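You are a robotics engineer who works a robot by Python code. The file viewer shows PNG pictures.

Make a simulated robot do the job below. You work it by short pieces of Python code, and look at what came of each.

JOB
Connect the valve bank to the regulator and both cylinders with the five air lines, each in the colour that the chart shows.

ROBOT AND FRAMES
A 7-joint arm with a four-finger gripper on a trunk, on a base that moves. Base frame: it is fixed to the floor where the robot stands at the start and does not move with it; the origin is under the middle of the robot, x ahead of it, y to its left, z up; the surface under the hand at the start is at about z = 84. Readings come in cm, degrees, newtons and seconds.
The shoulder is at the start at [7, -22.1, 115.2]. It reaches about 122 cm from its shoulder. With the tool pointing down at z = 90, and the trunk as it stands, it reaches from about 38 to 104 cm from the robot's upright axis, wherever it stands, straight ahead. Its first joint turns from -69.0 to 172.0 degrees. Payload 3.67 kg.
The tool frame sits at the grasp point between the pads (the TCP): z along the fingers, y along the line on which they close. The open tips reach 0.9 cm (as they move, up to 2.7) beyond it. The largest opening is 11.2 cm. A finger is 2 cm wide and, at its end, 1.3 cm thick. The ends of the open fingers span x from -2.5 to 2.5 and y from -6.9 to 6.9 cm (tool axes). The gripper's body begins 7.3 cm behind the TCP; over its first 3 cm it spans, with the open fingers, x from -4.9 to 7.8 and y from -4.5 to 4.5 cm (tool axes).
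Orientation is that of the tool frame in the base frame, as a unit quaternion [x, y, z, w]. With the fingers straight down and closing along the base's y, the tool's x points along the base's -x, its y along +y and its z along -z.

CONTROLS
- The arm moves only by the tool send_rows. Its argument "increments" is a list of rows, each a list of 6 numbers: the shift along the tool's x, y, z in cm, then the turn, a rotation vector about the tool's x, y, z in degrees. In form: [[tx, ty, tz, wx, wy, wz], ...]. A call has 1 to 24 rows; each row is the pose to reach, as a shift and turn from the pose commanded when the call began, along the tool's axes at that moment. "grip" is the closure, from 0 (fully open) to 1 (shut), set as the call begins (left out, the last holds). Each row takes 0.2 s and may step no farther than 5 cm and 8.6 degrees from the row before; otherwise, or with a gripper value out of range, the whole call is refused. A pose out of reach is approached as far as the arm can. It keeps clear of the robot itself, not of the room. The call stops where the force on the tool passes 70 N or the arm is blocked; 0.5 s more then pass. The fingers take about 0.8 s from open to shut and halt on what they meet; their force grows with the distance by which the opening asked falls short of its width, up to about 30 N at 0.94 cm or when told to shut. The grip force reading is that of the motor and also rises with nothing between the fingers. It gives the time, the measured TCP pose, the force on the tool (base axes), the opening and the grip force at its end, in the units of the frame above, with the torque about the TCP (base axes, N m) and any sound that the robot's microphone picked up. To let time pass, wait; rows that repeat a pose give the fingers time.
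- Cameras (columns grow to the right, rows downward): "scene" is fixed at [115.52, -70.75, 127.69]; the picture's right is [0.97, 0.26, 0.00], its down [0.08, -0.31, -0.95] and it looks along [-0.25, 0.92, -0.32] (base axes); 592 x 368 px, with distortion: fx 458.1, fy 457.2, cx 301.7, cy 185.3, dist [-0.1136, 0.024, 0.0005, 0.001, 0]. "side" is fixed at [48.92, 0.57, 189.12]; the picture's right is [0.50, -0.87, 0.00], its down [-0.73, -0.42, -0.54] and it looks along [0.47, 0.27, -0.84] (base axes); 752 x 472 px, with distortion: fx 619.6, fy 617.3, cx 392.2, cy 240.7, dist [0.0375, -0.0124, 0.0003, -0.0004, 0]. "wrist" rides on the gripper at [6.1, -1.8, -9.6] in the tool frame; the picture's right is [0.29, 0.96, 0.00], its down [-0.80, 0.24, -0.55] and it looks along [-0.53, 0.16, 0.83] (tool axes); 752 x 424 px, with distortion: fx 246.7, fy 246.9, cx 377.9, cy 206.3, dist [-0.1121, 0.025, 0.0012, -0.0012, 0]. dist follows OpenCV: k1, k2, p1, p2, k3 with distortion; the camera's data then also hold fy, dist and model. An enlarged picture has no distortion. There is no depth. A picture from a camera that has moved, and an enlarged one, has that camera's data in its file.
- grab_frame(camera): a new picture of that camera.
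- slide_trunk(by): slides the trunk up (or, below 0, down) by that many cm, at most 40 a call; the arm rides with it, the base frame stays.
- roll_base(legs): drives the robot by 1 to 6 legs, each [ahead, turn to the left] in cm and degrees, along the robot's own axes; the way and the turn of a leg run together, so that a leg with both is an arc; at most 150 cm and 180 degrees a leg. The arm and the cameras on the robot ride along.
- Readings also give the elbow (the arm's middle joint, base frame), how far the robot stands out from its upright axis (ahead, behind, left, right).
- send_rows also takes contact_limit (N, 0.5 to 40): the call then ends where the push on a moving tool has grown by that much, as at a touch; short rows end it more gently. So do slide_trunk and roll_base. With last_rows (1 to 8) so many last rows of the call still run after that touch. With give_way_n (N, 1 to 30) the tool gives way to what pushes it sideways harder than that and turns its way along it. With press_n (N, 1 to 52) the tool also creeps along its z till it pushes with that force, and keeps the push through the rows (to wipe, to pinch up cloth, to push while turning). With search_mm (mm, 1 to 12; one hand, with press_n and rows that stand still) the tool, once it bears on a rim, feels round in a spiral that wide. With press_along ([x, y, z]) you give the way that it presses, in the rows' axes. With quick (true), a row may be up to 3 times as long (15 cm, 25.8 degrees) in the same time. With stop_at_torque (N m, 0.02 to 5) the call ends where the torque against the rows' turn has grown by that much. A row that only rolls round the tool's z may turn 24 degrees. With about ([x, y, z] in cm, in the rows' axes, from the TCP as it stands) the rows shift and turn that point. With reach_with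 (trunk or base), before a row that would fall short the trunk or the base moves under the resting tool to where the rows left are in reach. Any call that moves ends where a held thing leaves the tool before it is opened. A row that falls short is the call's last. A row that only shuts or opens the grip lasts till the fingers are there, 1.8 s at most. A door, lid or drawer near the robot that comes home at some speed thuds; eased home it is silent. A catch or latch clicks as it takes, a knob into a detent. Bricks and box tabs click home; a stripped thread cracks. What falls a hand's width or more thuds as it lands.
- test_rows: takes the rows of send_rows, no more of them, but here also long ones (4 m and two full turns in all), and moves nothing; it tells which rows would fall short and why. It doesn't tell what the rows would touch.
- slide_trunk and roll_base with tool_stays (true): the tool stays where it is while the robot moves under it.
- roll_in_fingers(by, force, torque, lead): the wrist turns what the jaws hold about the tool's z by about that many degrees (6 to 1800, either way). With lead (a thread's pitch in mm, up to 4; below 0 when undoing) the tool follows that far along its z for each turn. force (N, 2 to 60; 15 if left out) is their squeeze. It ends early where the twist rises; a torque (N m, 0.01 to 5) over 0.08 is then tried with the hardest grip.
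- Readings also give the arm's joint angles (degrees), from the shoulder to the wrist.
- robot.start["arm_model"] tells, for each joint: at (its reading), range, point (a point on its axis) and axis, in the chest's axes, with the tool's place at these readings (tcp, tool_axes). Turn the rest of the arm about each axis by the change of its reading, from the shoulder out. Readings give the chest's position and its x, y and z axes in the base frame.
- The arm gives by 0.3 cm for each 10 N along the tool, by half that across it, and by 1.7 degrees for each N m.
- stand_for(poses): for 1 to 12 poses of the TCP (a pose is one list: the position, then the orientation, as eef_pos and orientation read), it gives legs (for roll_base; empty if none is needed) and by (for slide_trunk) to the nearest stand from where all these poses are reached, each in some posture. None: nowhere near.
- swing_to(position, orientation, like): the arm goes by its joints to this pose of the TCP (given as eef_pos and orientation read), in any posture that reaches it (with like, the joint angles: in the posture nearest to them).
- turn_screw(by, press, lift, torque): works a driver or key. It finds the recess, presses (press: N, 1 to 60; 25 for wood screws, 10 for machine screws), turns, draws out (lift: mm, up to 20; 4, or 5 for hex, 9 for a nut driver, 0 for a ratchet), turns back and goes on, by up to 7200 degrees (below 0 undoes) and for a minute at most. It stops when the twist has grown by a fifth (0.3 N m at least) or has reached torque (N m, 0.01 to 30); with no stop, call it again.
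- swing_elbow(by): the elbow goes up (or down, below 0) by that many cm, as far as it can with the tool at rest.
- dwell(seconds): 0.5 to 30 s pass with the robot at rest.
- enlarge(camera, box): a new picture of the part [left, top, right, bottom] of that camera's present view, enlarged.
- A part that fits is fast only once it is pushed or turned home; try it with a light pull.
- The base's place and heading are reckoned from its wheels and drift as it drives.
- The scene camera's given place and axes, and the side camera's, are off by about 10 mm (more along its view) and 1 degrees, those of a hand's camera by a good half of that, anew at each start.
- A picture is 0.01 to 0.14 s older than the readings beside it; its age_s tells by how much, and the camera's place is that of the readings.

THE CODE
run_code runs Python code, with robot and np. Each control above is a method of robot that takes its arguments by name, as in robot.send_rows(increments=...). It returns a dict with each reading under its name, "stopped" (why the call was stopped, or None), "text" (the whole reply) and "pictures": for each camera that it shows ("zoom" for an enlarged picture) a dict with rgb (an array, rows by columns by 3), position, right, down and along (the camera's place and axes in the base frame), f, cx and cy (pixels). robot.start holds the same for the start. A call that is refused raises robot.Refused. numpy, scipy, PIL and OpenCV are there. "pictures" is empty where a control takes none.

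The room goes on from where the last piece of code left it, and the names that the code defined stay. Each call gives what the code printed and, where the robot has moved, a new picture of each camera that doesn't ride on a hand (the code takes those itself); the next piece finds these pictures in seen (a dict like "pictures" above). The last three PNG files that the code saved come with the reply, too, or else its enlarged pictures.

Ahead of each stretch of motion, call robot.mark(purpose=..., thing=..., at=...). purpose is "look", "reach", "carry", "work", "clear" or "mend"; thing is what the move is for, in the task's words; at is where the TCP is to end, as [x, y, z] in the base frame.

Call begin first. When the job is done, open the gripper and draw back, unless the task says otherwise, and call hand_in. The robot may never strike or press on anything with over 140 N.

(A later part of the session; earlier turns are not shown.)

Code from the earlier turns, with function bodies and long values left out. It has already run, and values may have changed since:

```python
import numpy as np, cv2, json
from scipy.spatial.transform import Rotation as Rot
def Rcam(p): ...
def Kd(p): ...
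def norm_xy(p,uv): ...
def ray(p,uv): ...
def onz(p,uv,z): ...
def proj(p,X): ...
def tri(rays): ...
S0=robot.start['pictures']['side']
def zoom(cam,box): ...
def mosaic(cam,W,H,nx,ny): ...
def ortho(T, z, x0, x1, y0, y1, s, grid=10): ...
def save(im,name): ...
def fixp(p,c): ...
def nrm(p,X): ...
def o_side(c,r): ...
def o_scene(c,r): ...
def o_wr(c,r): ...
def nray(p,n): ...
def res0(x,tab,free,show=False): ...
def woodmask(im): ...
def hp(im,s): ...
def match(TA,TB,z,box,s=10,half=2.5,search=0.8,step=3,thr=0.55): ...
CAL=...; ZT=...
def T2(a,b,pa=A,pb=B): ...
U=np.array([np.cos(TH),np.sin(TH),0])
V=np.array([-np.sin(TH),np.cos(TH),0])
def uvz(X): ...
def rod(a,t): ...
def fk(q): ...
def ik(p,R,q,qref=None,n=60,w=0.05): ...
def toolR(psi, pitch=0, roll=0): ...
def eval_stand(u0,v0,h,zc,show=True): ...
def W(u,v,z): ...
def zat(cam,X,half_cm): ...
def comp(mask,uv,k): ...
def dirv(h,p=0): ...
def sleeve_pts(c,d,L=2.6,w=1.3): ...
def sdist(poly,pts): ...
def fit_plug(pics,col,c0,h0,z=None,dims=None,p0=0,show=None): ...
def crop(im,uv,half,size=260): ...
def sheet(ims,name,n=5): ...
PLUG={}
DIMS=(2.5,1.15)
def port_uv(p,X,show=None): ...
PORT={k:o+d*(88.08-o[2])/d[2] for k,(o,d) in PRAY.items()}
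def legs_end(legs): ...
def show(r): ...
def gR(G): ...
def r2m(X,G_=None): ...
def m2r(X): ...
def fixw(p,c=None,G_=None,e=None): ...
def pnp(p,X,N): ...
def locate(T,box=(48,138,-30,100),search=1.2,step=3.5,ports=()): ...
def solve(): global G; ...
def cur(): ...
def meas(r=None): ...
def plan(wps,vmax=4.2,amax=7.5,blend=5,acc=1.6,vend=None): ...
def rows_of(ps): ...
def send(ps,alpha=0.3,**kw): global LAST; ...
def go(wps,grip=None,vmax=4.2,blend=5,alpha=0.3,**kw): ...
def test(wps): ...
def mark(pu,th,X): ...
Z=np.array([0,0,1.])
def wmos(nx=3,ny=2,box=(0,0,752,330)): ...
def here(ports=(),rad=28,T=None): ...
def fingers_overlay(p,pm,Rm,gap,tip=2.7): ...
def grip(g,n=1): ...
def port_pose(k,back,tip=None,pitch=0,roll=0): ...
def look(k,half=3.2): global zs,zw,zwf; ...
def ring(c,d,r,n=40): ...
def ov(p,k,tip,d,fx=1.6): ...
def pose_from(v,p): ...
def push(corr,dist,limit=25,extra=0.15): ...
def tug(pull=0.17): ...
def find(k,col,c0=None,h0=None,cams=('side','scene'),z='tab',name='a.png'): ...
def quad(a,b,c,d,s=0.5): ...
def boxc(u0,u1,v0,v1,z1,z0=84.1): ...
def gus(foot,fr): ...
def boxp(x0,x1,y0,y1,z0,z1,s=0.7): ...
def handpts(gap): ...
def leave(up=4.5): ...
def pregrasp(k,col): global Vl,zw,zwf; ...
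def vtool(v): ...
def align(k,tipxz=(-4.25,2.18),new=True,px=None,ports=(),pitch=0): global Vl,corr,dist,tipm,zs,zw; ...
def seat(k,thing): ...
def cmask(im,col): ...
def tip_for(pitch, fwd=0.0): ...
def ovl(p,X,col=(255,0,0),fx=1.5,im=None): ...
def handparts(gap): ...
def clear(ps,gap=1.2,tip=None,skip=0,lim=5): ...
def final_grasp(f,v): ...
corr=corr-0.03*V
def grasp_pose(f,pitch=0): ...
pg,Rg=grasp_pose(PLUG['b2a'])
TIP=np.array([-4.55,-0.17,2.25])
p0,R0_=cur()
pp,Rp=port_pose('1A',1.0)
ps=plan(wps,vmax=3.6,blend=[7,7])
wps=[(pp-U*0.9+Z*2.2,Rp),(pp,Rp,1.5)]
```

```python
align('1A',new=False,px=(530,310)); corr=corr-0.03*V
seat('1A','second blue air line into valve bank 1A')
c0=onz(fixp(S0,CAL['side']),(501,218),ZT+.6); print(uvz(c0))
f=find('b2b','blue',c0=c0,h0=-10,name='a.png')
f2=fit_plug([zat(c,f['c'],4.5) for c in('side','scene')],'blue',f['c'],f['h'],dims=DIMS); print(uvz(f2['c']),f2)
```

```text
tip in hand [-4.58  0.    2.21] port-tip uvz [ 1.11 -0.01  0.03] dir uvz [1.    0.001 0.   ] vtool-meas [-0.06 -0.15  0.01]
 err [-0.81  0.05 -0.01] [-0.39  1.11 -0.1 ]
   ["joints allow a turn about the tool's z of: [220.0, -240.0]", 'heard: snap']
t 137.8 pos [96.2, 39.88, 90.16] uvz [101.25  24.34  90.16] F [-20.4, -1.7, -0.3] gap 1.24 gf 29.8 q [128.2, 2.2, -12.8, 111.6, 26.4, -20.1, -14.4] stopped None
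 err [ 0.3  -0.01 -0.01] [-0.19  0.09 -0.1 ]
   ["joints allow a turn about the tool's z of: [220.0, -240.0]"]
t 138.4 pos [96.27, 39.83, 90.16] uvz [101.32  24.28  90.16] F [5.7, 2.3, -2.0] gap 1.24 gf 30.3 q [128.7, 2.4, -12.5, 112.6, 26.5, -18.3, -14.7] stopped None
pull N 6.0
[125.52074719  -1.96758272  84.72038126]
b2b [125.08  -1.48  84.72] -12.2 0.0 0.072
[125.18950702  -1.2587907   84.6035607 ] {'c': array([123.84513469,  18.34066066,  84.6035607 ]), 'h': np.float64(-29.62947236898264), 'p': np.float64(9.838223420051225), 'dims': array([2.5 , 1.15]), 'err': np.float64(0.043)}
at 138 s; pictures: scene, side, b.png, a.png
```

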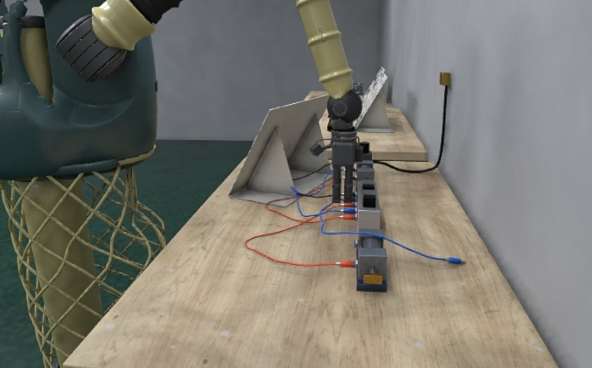

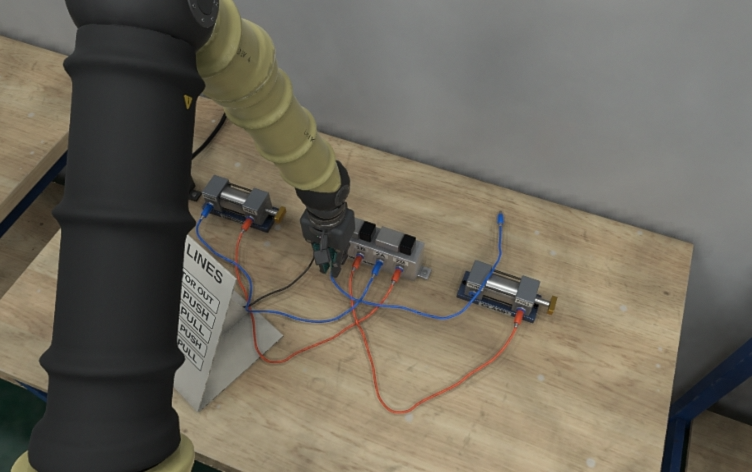

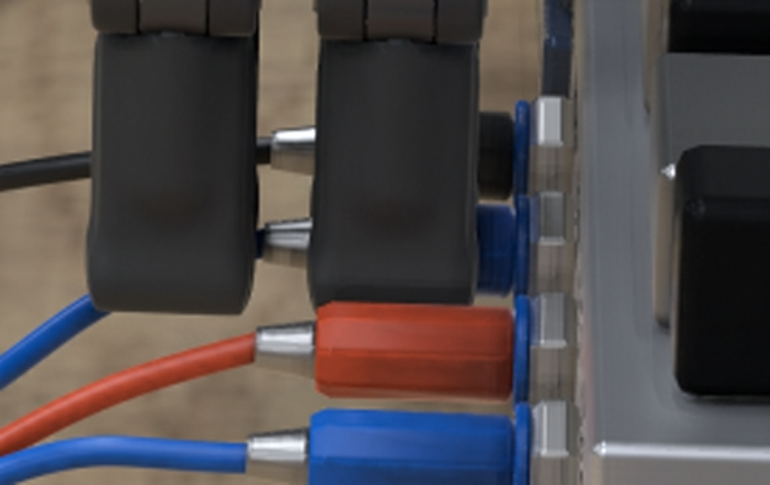

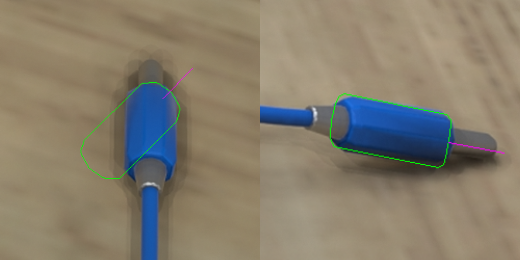

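```python
c0=W(125.3,-2.0,85.0); pics=[zat(c,c0,4.5) for c in('side','scene')]; sh=[]
f2=fit_plug(pics,'blue',c0,25,p0=-12,dims=DIMS,show=sh); print(uvz(f2['c']),f2); sheet([cv2.resize(s_,None,fx=2,fy=2) for s_ in sh],'a.png')
save(cv2.resize(zat('scene',W(119,-2.5,87),7)['rgb'],None,fx=1.6,fy=1.6),'b.png')
```

```text
[125.00949158  -1.97009544  84.96864544] {'c': array([123.77860813,  17.60995264,  84.96864544]), 'h': np.float64(22.09150423019886), 'p': np.float64(-14.314564356517534), 'dims': array([2.5 , 1.15]), 'err': np.float64(0.012)}
at 138 s; pictures: a.png, b.png
```

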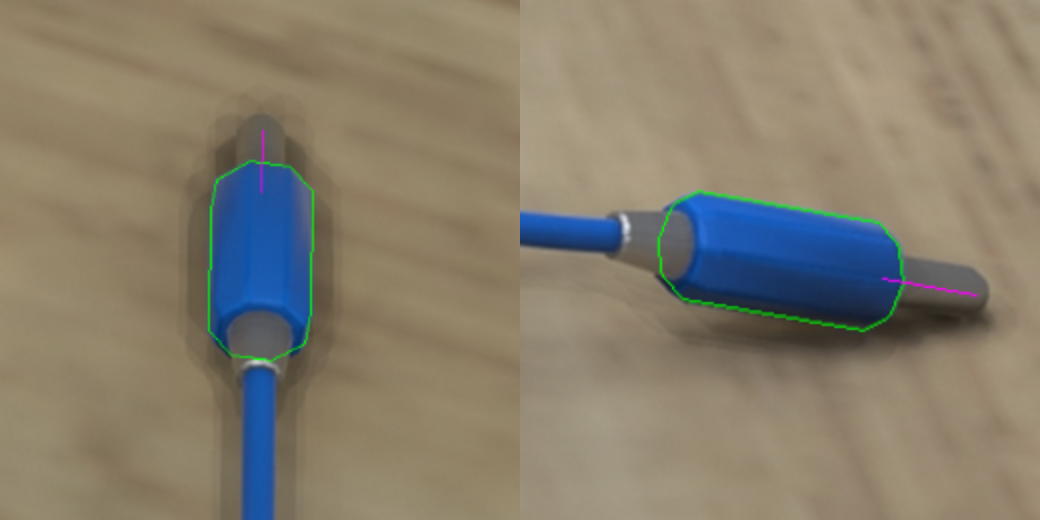

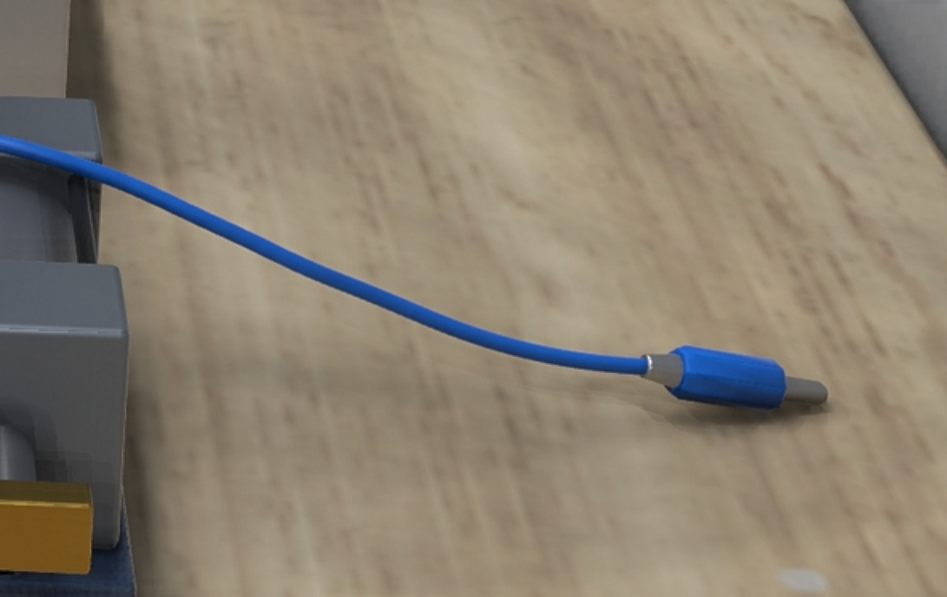

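```python
PLUG['b2b']=f2
Rg=toolR(f2['h']); pg=f2['c']-1.95*dirv(f2['h'])+0.15*Rg[:,1]; pg[2]=ZT+2.85
wps=[leave(11),(pg+Z*14,Rg),(pg+Z*5,Rg)]
test(wps+[(pg,Rg)]); ps=plan(wps,blend=[5,6]); clear(ps,2.4)
mark('clear','second blue air line at valve bank 1A',leave()[0])
r=grip(0.785)
mark('reach','second blue air line, second end',pg)
r=go(wps,blend=[5,6])
Vl=here(); zw=zoom('wrist',[290,60,480,260]); zwl=pose_from(Vl,zw); sh=[]
f=fit_plug([zwl,zat('scene',f2['c'],4.5)],'blue',f2['c'],f2['h'],p0=-14,dims=DIMS,show=sh); print(uvz(f['c']),f); sheet(sh,'a.png'); save(zw['rgb'],'b.png')
```

```text
every row is in reach
clear {'valve:fing': (1.6, 0), 'valve:knuck': (2.3, 0)} q [119.  24. -22.  75.  12. -42. -33.] elbow [ 90.   9. 147.] rows 15
 err [ 0.14  0.01 -0.2 ] [-0.18 -0.03 -0.1 ]
   ['mean force: [0.1, 0.23, 0.24]', "joints allow a turn about the tool's z of: [220.0, -240.0]"]
t 139.8 pos [96.11, 39.82, 89.97] uvz [101.16  24.29  89.97] F [0.2, 0.0, -0.1] gap 2.37 gf 0.0 q [128.6, 2.5, -12.4, 112.5, 26.5, -18.3, -14.6] stopped None
 err [0.03 0.06 0.09] [-0.36  0.03 -0.17]
   ["joints allow a turn about the tool's z of: [230.0, -180.0]"]
t 143.4 pos [121.97, 16.97, 91.89] uvz [123.12  -2.32  91.89] F [-0.1, 0.1, -1.1] gap 2.37 gf 0.0 q [119.1, 24.3, -22.2, 74.8, 12.0, -42.5, -32.9] stopped None
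locate n 46 45 e [ 0.07 -0.05  0.17 -0.04 -0.02  0.04] rms 0.026
[125.01764126  -1.96281819  84.95469189] {'c': array([123.78551906,  17.61841519,  84.95469189]), 'h': np.float64(21.725397342777494), 'p': np.float64(-14.09163585402225), 'dims': array([2.5 , 1.15]), 'err': np.float64(0.013)}
at 143 s; pictures: scene, side, a.png, b.png
```

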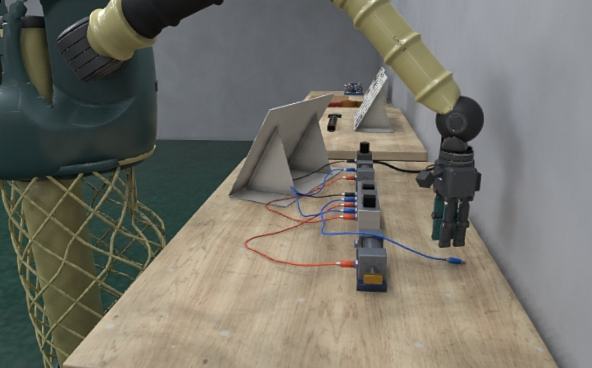

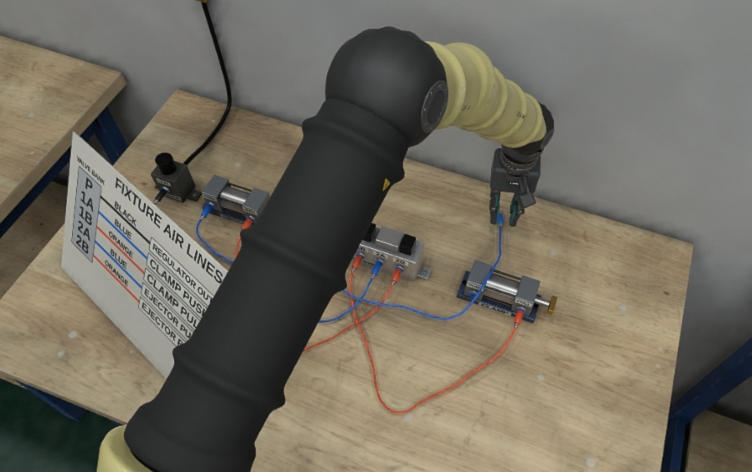

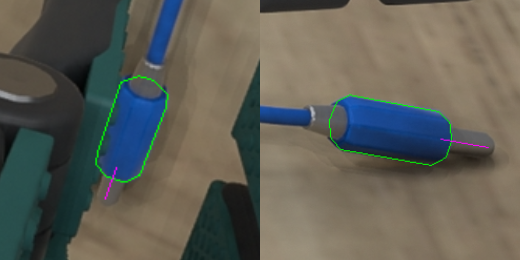

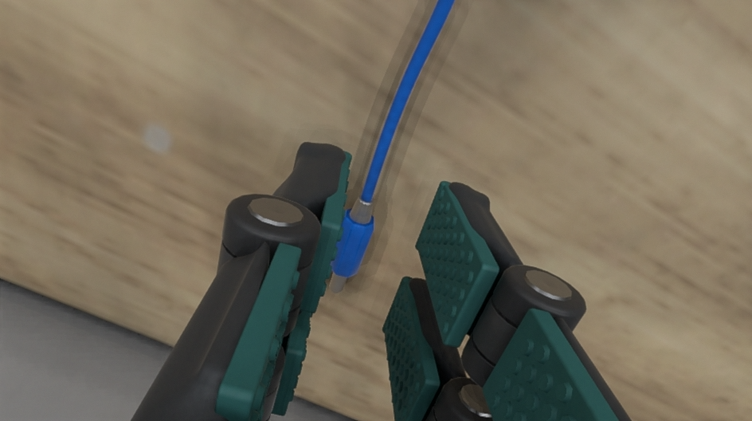

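```python
pv,Rv=vtool(Vl); p0,R0_=cur(); hv=np.degrees(np.arctan2(-Rv[1,0],-Rv[0,0])); dR=Rot.from_euler('z',f['h']-hv,degrees=True).as_matrix()
want=f['c']-(dR@Rv)@np.array([-2.0,0,2.0]); pg2=p0+(want-pv); print(uvz(pg2-pg).round(2))
r=go([(pg2,dR@R0_,2.0)])
r=grip(1.0)
zs=zat('scene',f['c'],3.5); pm,Rm=meas()
im=cv2.resize(zs['rgb'],None,fx=1.6,fy=1.6); d=dirv(f['h'],f['p']); save(ov(zs,'clPush',f['c']+2.55*d,d),'a.png'); save(zoom('wrist',[310,110,480,280])['rgb'],'b.png')
```

```text
[ 0.15  0.04 -0.06]
 err [-0.1  -0.04  0.13] [-0.14  0.04  0.07]
   ["joints allow a turn about the tool's z of: [230.0, -180.0]"]
t 144.6 pos [122.0, 16.91, 86.87] uvz [123.14  -2.38  86.87] F [-0.4, -0.8, -0.3] gap 2.37 gf 0.1 q [114.4, 25.5, -19.9, 72.4, 12.4, -40.3, -33.0] stopped None
 err [ 0.1  -0.11 -0.15] [-0.1   0.03  0.05]
   ['mean force: [0.02, -0.29, -0.23]', "joints allow a turn about the tool's z of: [230.0, -180.0]"]
t 145.1 pos [122.18, 16.86, 86.63] uvz [123.31  -2.46  86.63] F [0.8, -0.2, 0.4] gap 1.21 gf 29.9 q [114.3, 25.5, -19.9, 72.3, 12.4, -40.4, -33.0] stopped None
at 145 s; pictures: scene, side, a.png, b.png
```

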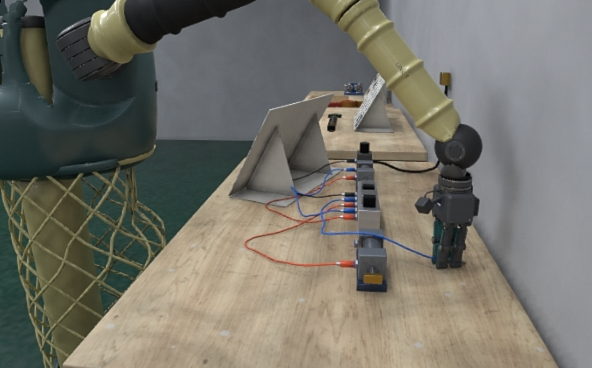

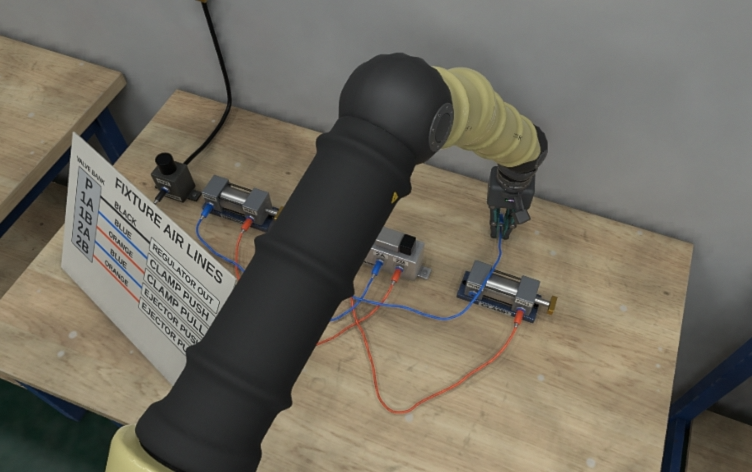

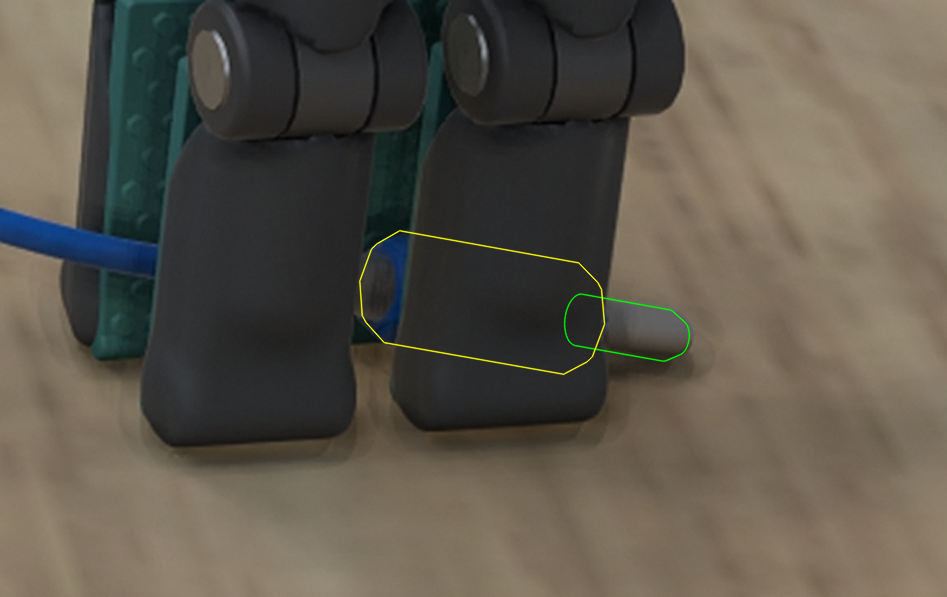

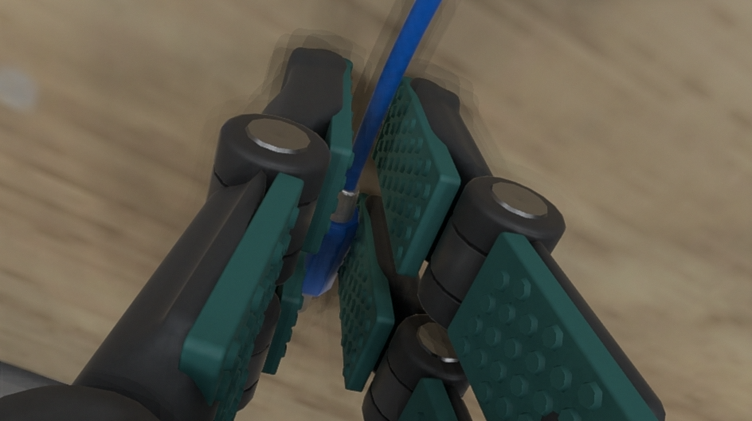

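```python
TIP=np.array([-4.47,-0.13,2.62])
p0,R0_=cur(); pp,Rp=port_pose('clPush',1.1,None,-14,0)
wps=[(p0+Z*18-U*6,R0_),(W(92,-1.5,106),toolR(12,-8)),(pp-U*7.5+Z*3,Rp),(pp-U*1.5,Rp),(pp,Rp,1.5)]
test(wps); ps=plan(wps,vmax=3.8,blend=[8,7,4,0]); clear(ps,tip=TIP)
mark('carry','second blue air line to CLAMP PUSH',port_pose('clPush',-1.3,None,-14,0)[0])
r=send(ps)
align('clPush',tipxz=(-4.47,2.62),pitch=-14)
save(robot.grab_frame(camera='wrist')['pictures']['wrist']['rgb'],'c.png')
```

```text
every row is in reach
clear {'clamp:fing': (3.7, 18), 'clamp:knuck': (4.7, 18), 'clamp:tip': (1.9, 18)} q [140.  34. -26. 120.  14.   4. -36.] elbow [ 81.  -3. 157.] rows 19
 err [ 0.13 -0.09 -0.04] [0.11 0.28 0.04]
   ["joints allow a turn about the tool's z of: [290.0, -290.0]"]
t 149.3 pos [97.64, 13.23, 89.34] uvz [98.51 -2.21 89.34] F [-0.3, 0.7, 0.1] gap 1.21 gf 29.3 q [139.8, 33.8, -25.7, 120.1, 12.7, 3.3, -34.1] stopped None
locate n 64 64 e [ 0.09 -0.01 -0.03  0.17  0.08  0.02] rms 0.022
tip in hand [-4.47 -0.    2.62] port-tip uvz [ 1.25 -0.06  0.07] dir uvz [ 1.    -0.001 -0.   ] vtool-meas [-0.28  0.01 -0.03]
at 149 s; pictures: scene, side, a.png, b.png, c.png
```

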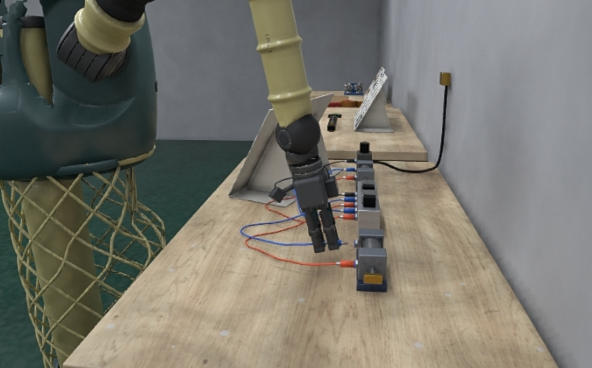

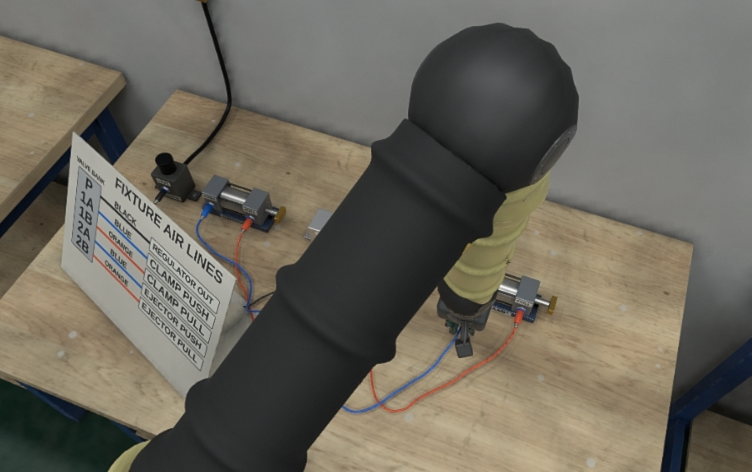

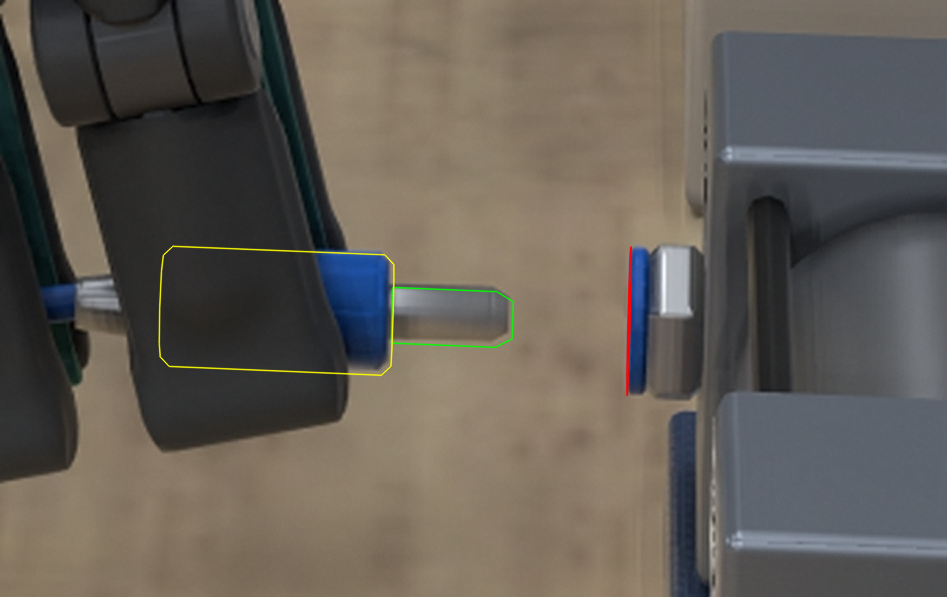

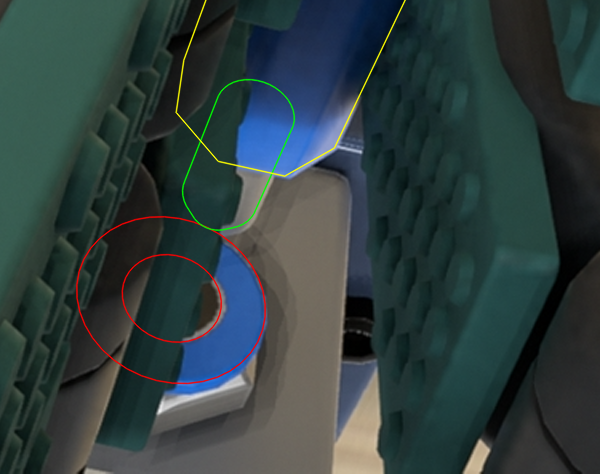

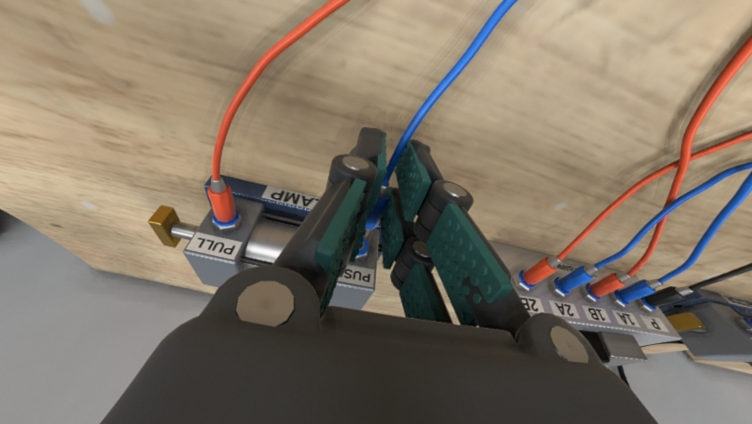

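```python
align('clPush',new=False,px=(512,316),pitch=-14); corr=corr+0.02*V
seat('clPush','second blue air line into CLAMP PUSH')
```

```text
tip in hand [-4.48  0.    2.57] port-tip uvz [ 1.25 -0.06  0.02] dir uvz [ 1.    -0.001 -0.   ] vtool-meas [-0.28  0.01 -0.03]
 err [-0.71 -0.07  0.01] [-0.21  0.63  0.23]
   ["joints allow a turn about the tool's z of: [290.0, -250.0]", 'heard: snap']
t 151.6 pos [100.21, 13.6, 89.39] uvz [101.1   -2.24  89.39] F [-17.4, -0.7, 0.3] gap 1.21 gf 30.0 q [137.8, 32.5, -24.8, 116.4, 13.2, 0.0, -33.3] stopped None
 err [ 0.22 -0.08 -0.02] [-0.17 -0.06  0.34]
   ["joints allow a turn about the tool's z of: [290.0, -250.0]"]
t 152.2 pos [100.19, 13.59, 89.36] uvz [101.08  -2.25  89.36] F [2.7, 1.9, -2.0] gap 1.21 gf 29.6 q [138.2, 32.8, -24.9, 117.0, 12.9, 1.2, -33.4] stopped None
pull N 3.0
at 152 s; pictures: scene, side, a.png, b.png
```

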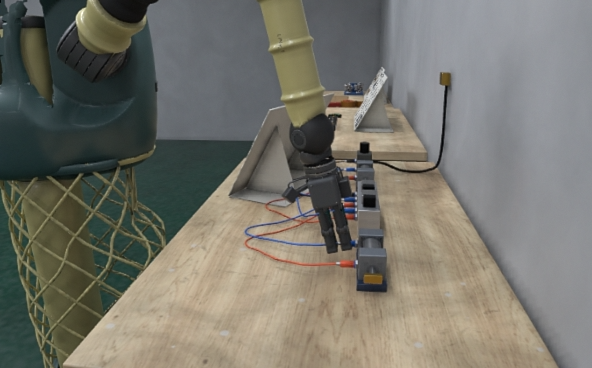

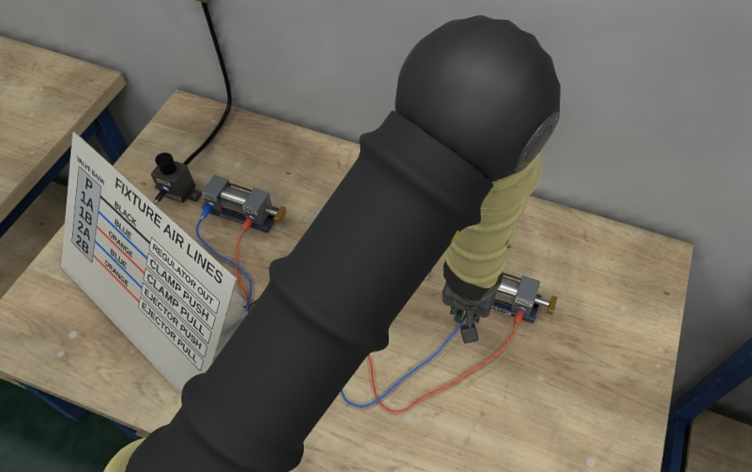

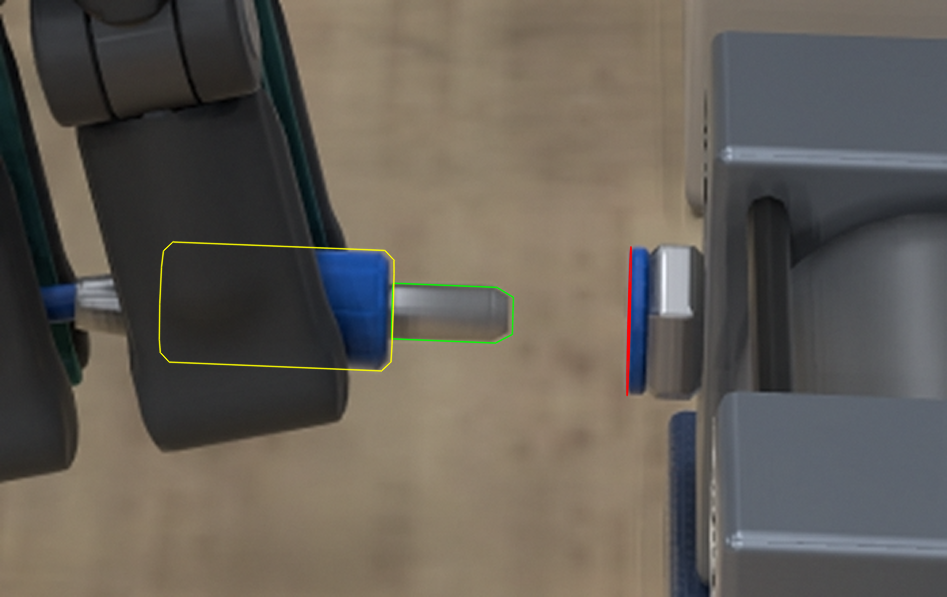

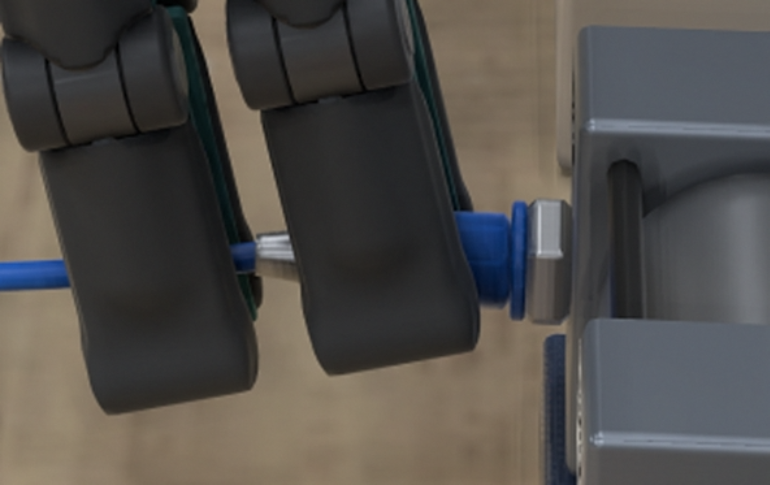

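```python
p0,R0_=cur(); pe=W(86,-6,112)
wps=[(p0-R0_[:,2]*8,R0_),(pe,toolR(9))]
test(wps); clear(plan(wps,blend=5),11.2)
mark('clear','second blue air line at CLAMP PUSH',pe)
r=grip(0.6)
r=go(wps,blend=5,grip=0.0)
sh=[]
for k in PORT:
    p=zat('scene',PORT[k]-U*1.2,2.6); sc=p['f']/np.linalg.norm(PORT[k]-p['position']); im=crop(p['rgb'],proj(p,PORT[k]-U*1.3)[0],2.5*sc); cv2.putText(im,k,(5,20),0,0.6,(255,255,0),2); sh.append(im)
sheet(sh,'a.png',5)
save(cv2.resize(zoom('wrist',[250,130,752,380])['rgb'],None,fx=1.6,fy=1.6),'b.png')
save(cv2.resize(zoom('scene',[215,130,415,290])['rgb'],None,fx=1.8,fy=1.8),'c.png')
```

```text
every row is in reach
clear {'valve:fing': (4.9, 0), 'clamp:fing': (1.5, 0), 'clamp:knuck': (3.2, 0)} q [162.  13. -46. 130.   9. -29. -35.] elbow [ 64.   8. 174.] rows 9
 err [ 0.09 -0.09 -0.08] [-0.15 -0.18  0.23]
   ['mean force: [0.73, 0.72, -0.05]', "joints allow a turn about the tool's z of: [290.0, -250.0]"]
t 153.4 pos [100.06, 13.56, 89.3] uvz [100.95  -2.26  89.3 ] F [0.3, 0.1, -0.2] gap 4.43 gf 0.0 q [138.3, 32.9, -24.9, 117.1, 12.8, 1.3, -33.4] stopped None
 err [-0.08 -0.07 -0.02] [-0.22 -0.15 -0.16]
   ["joints allow a turn about the tool's z of: [260.0, -160.0]"]
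t 155.6 pos [85.89, 7.19, 111.82] uvz [ 85.96  -6.33 111.82] F [0.3, 0.4, -0.3] gap 11.18 gf 0.0 q [162.2, 12.6, -46.1, 129.7, 8.4, -29.2, -33.9] stopped None
at 156 s; pictures: scene, side, a.png, b.png, c.png
```

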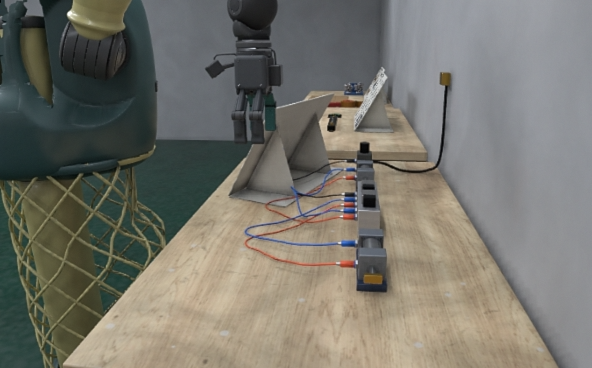

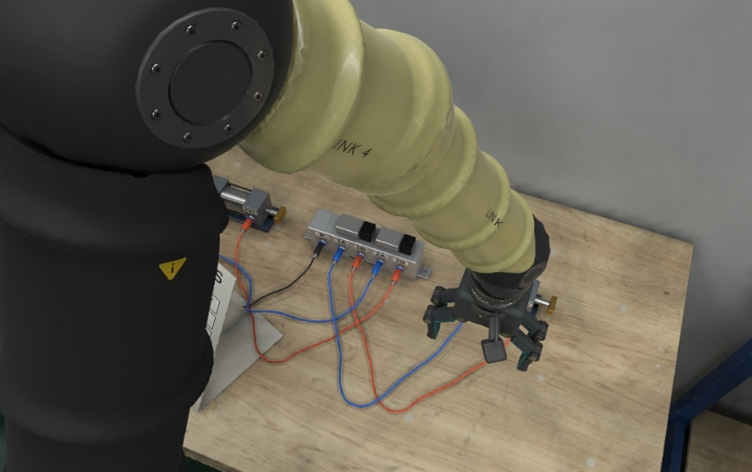

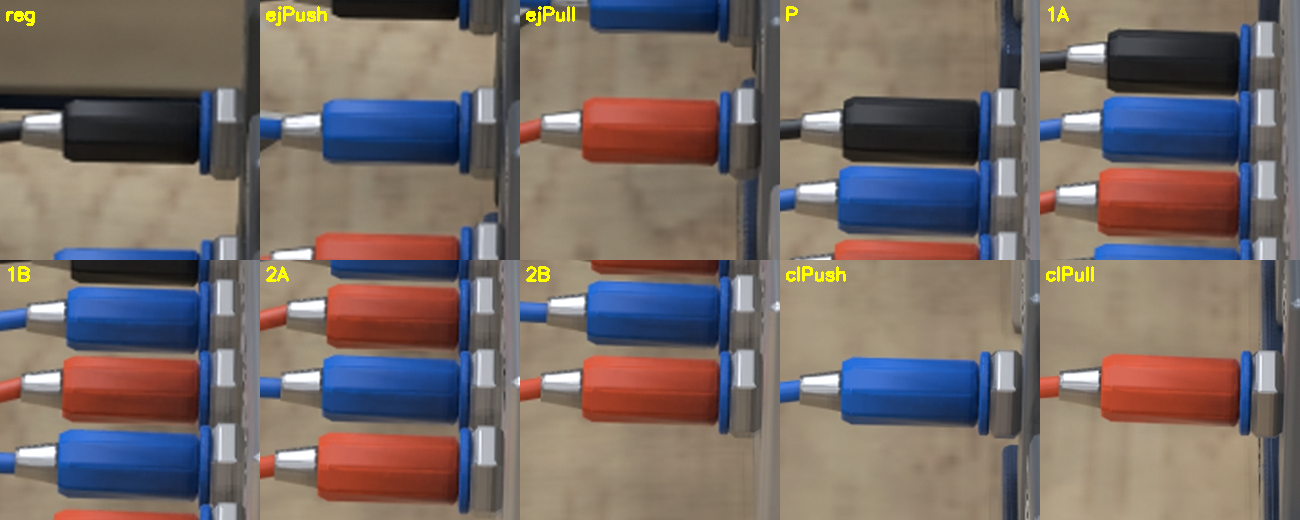

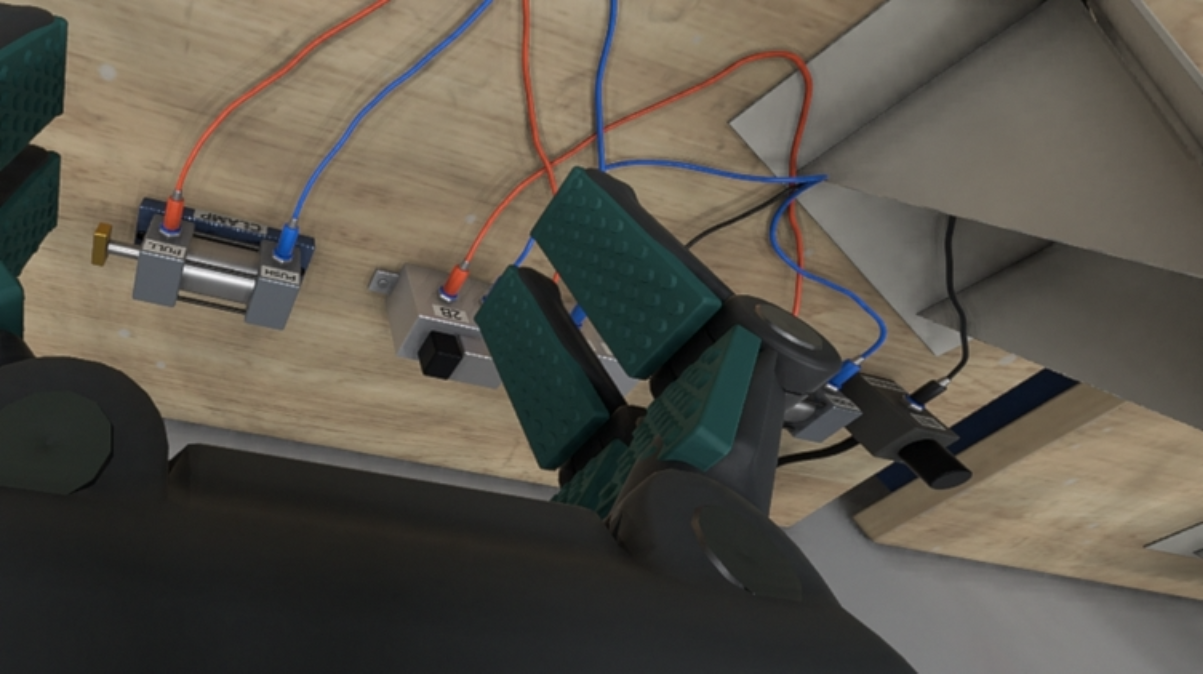

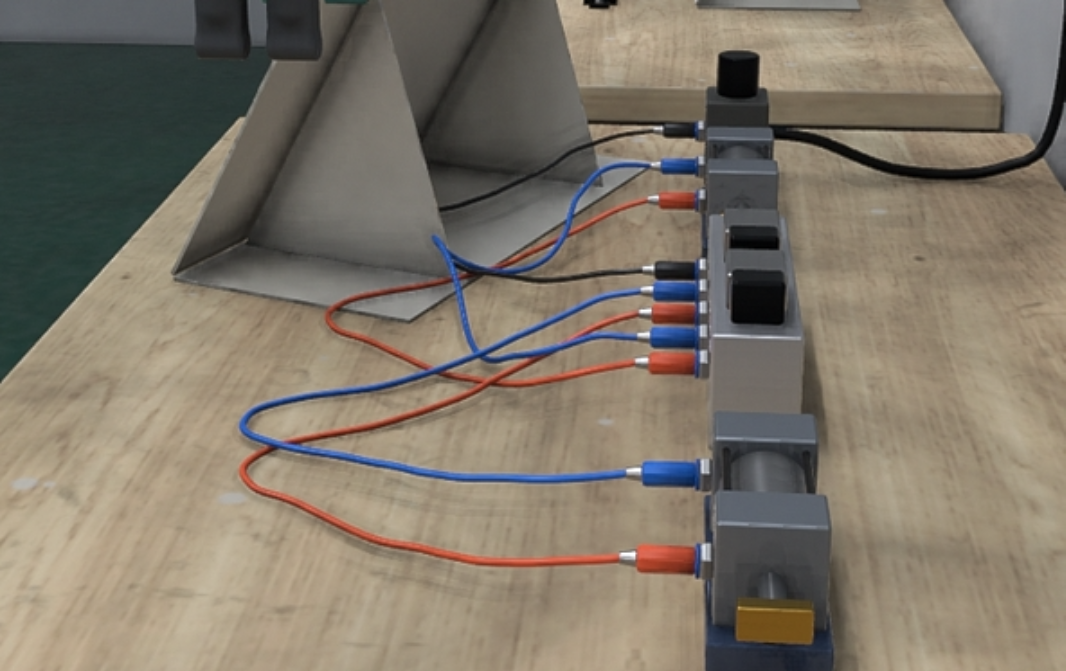

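Request:
hand_in()

```text
Handed in.
```

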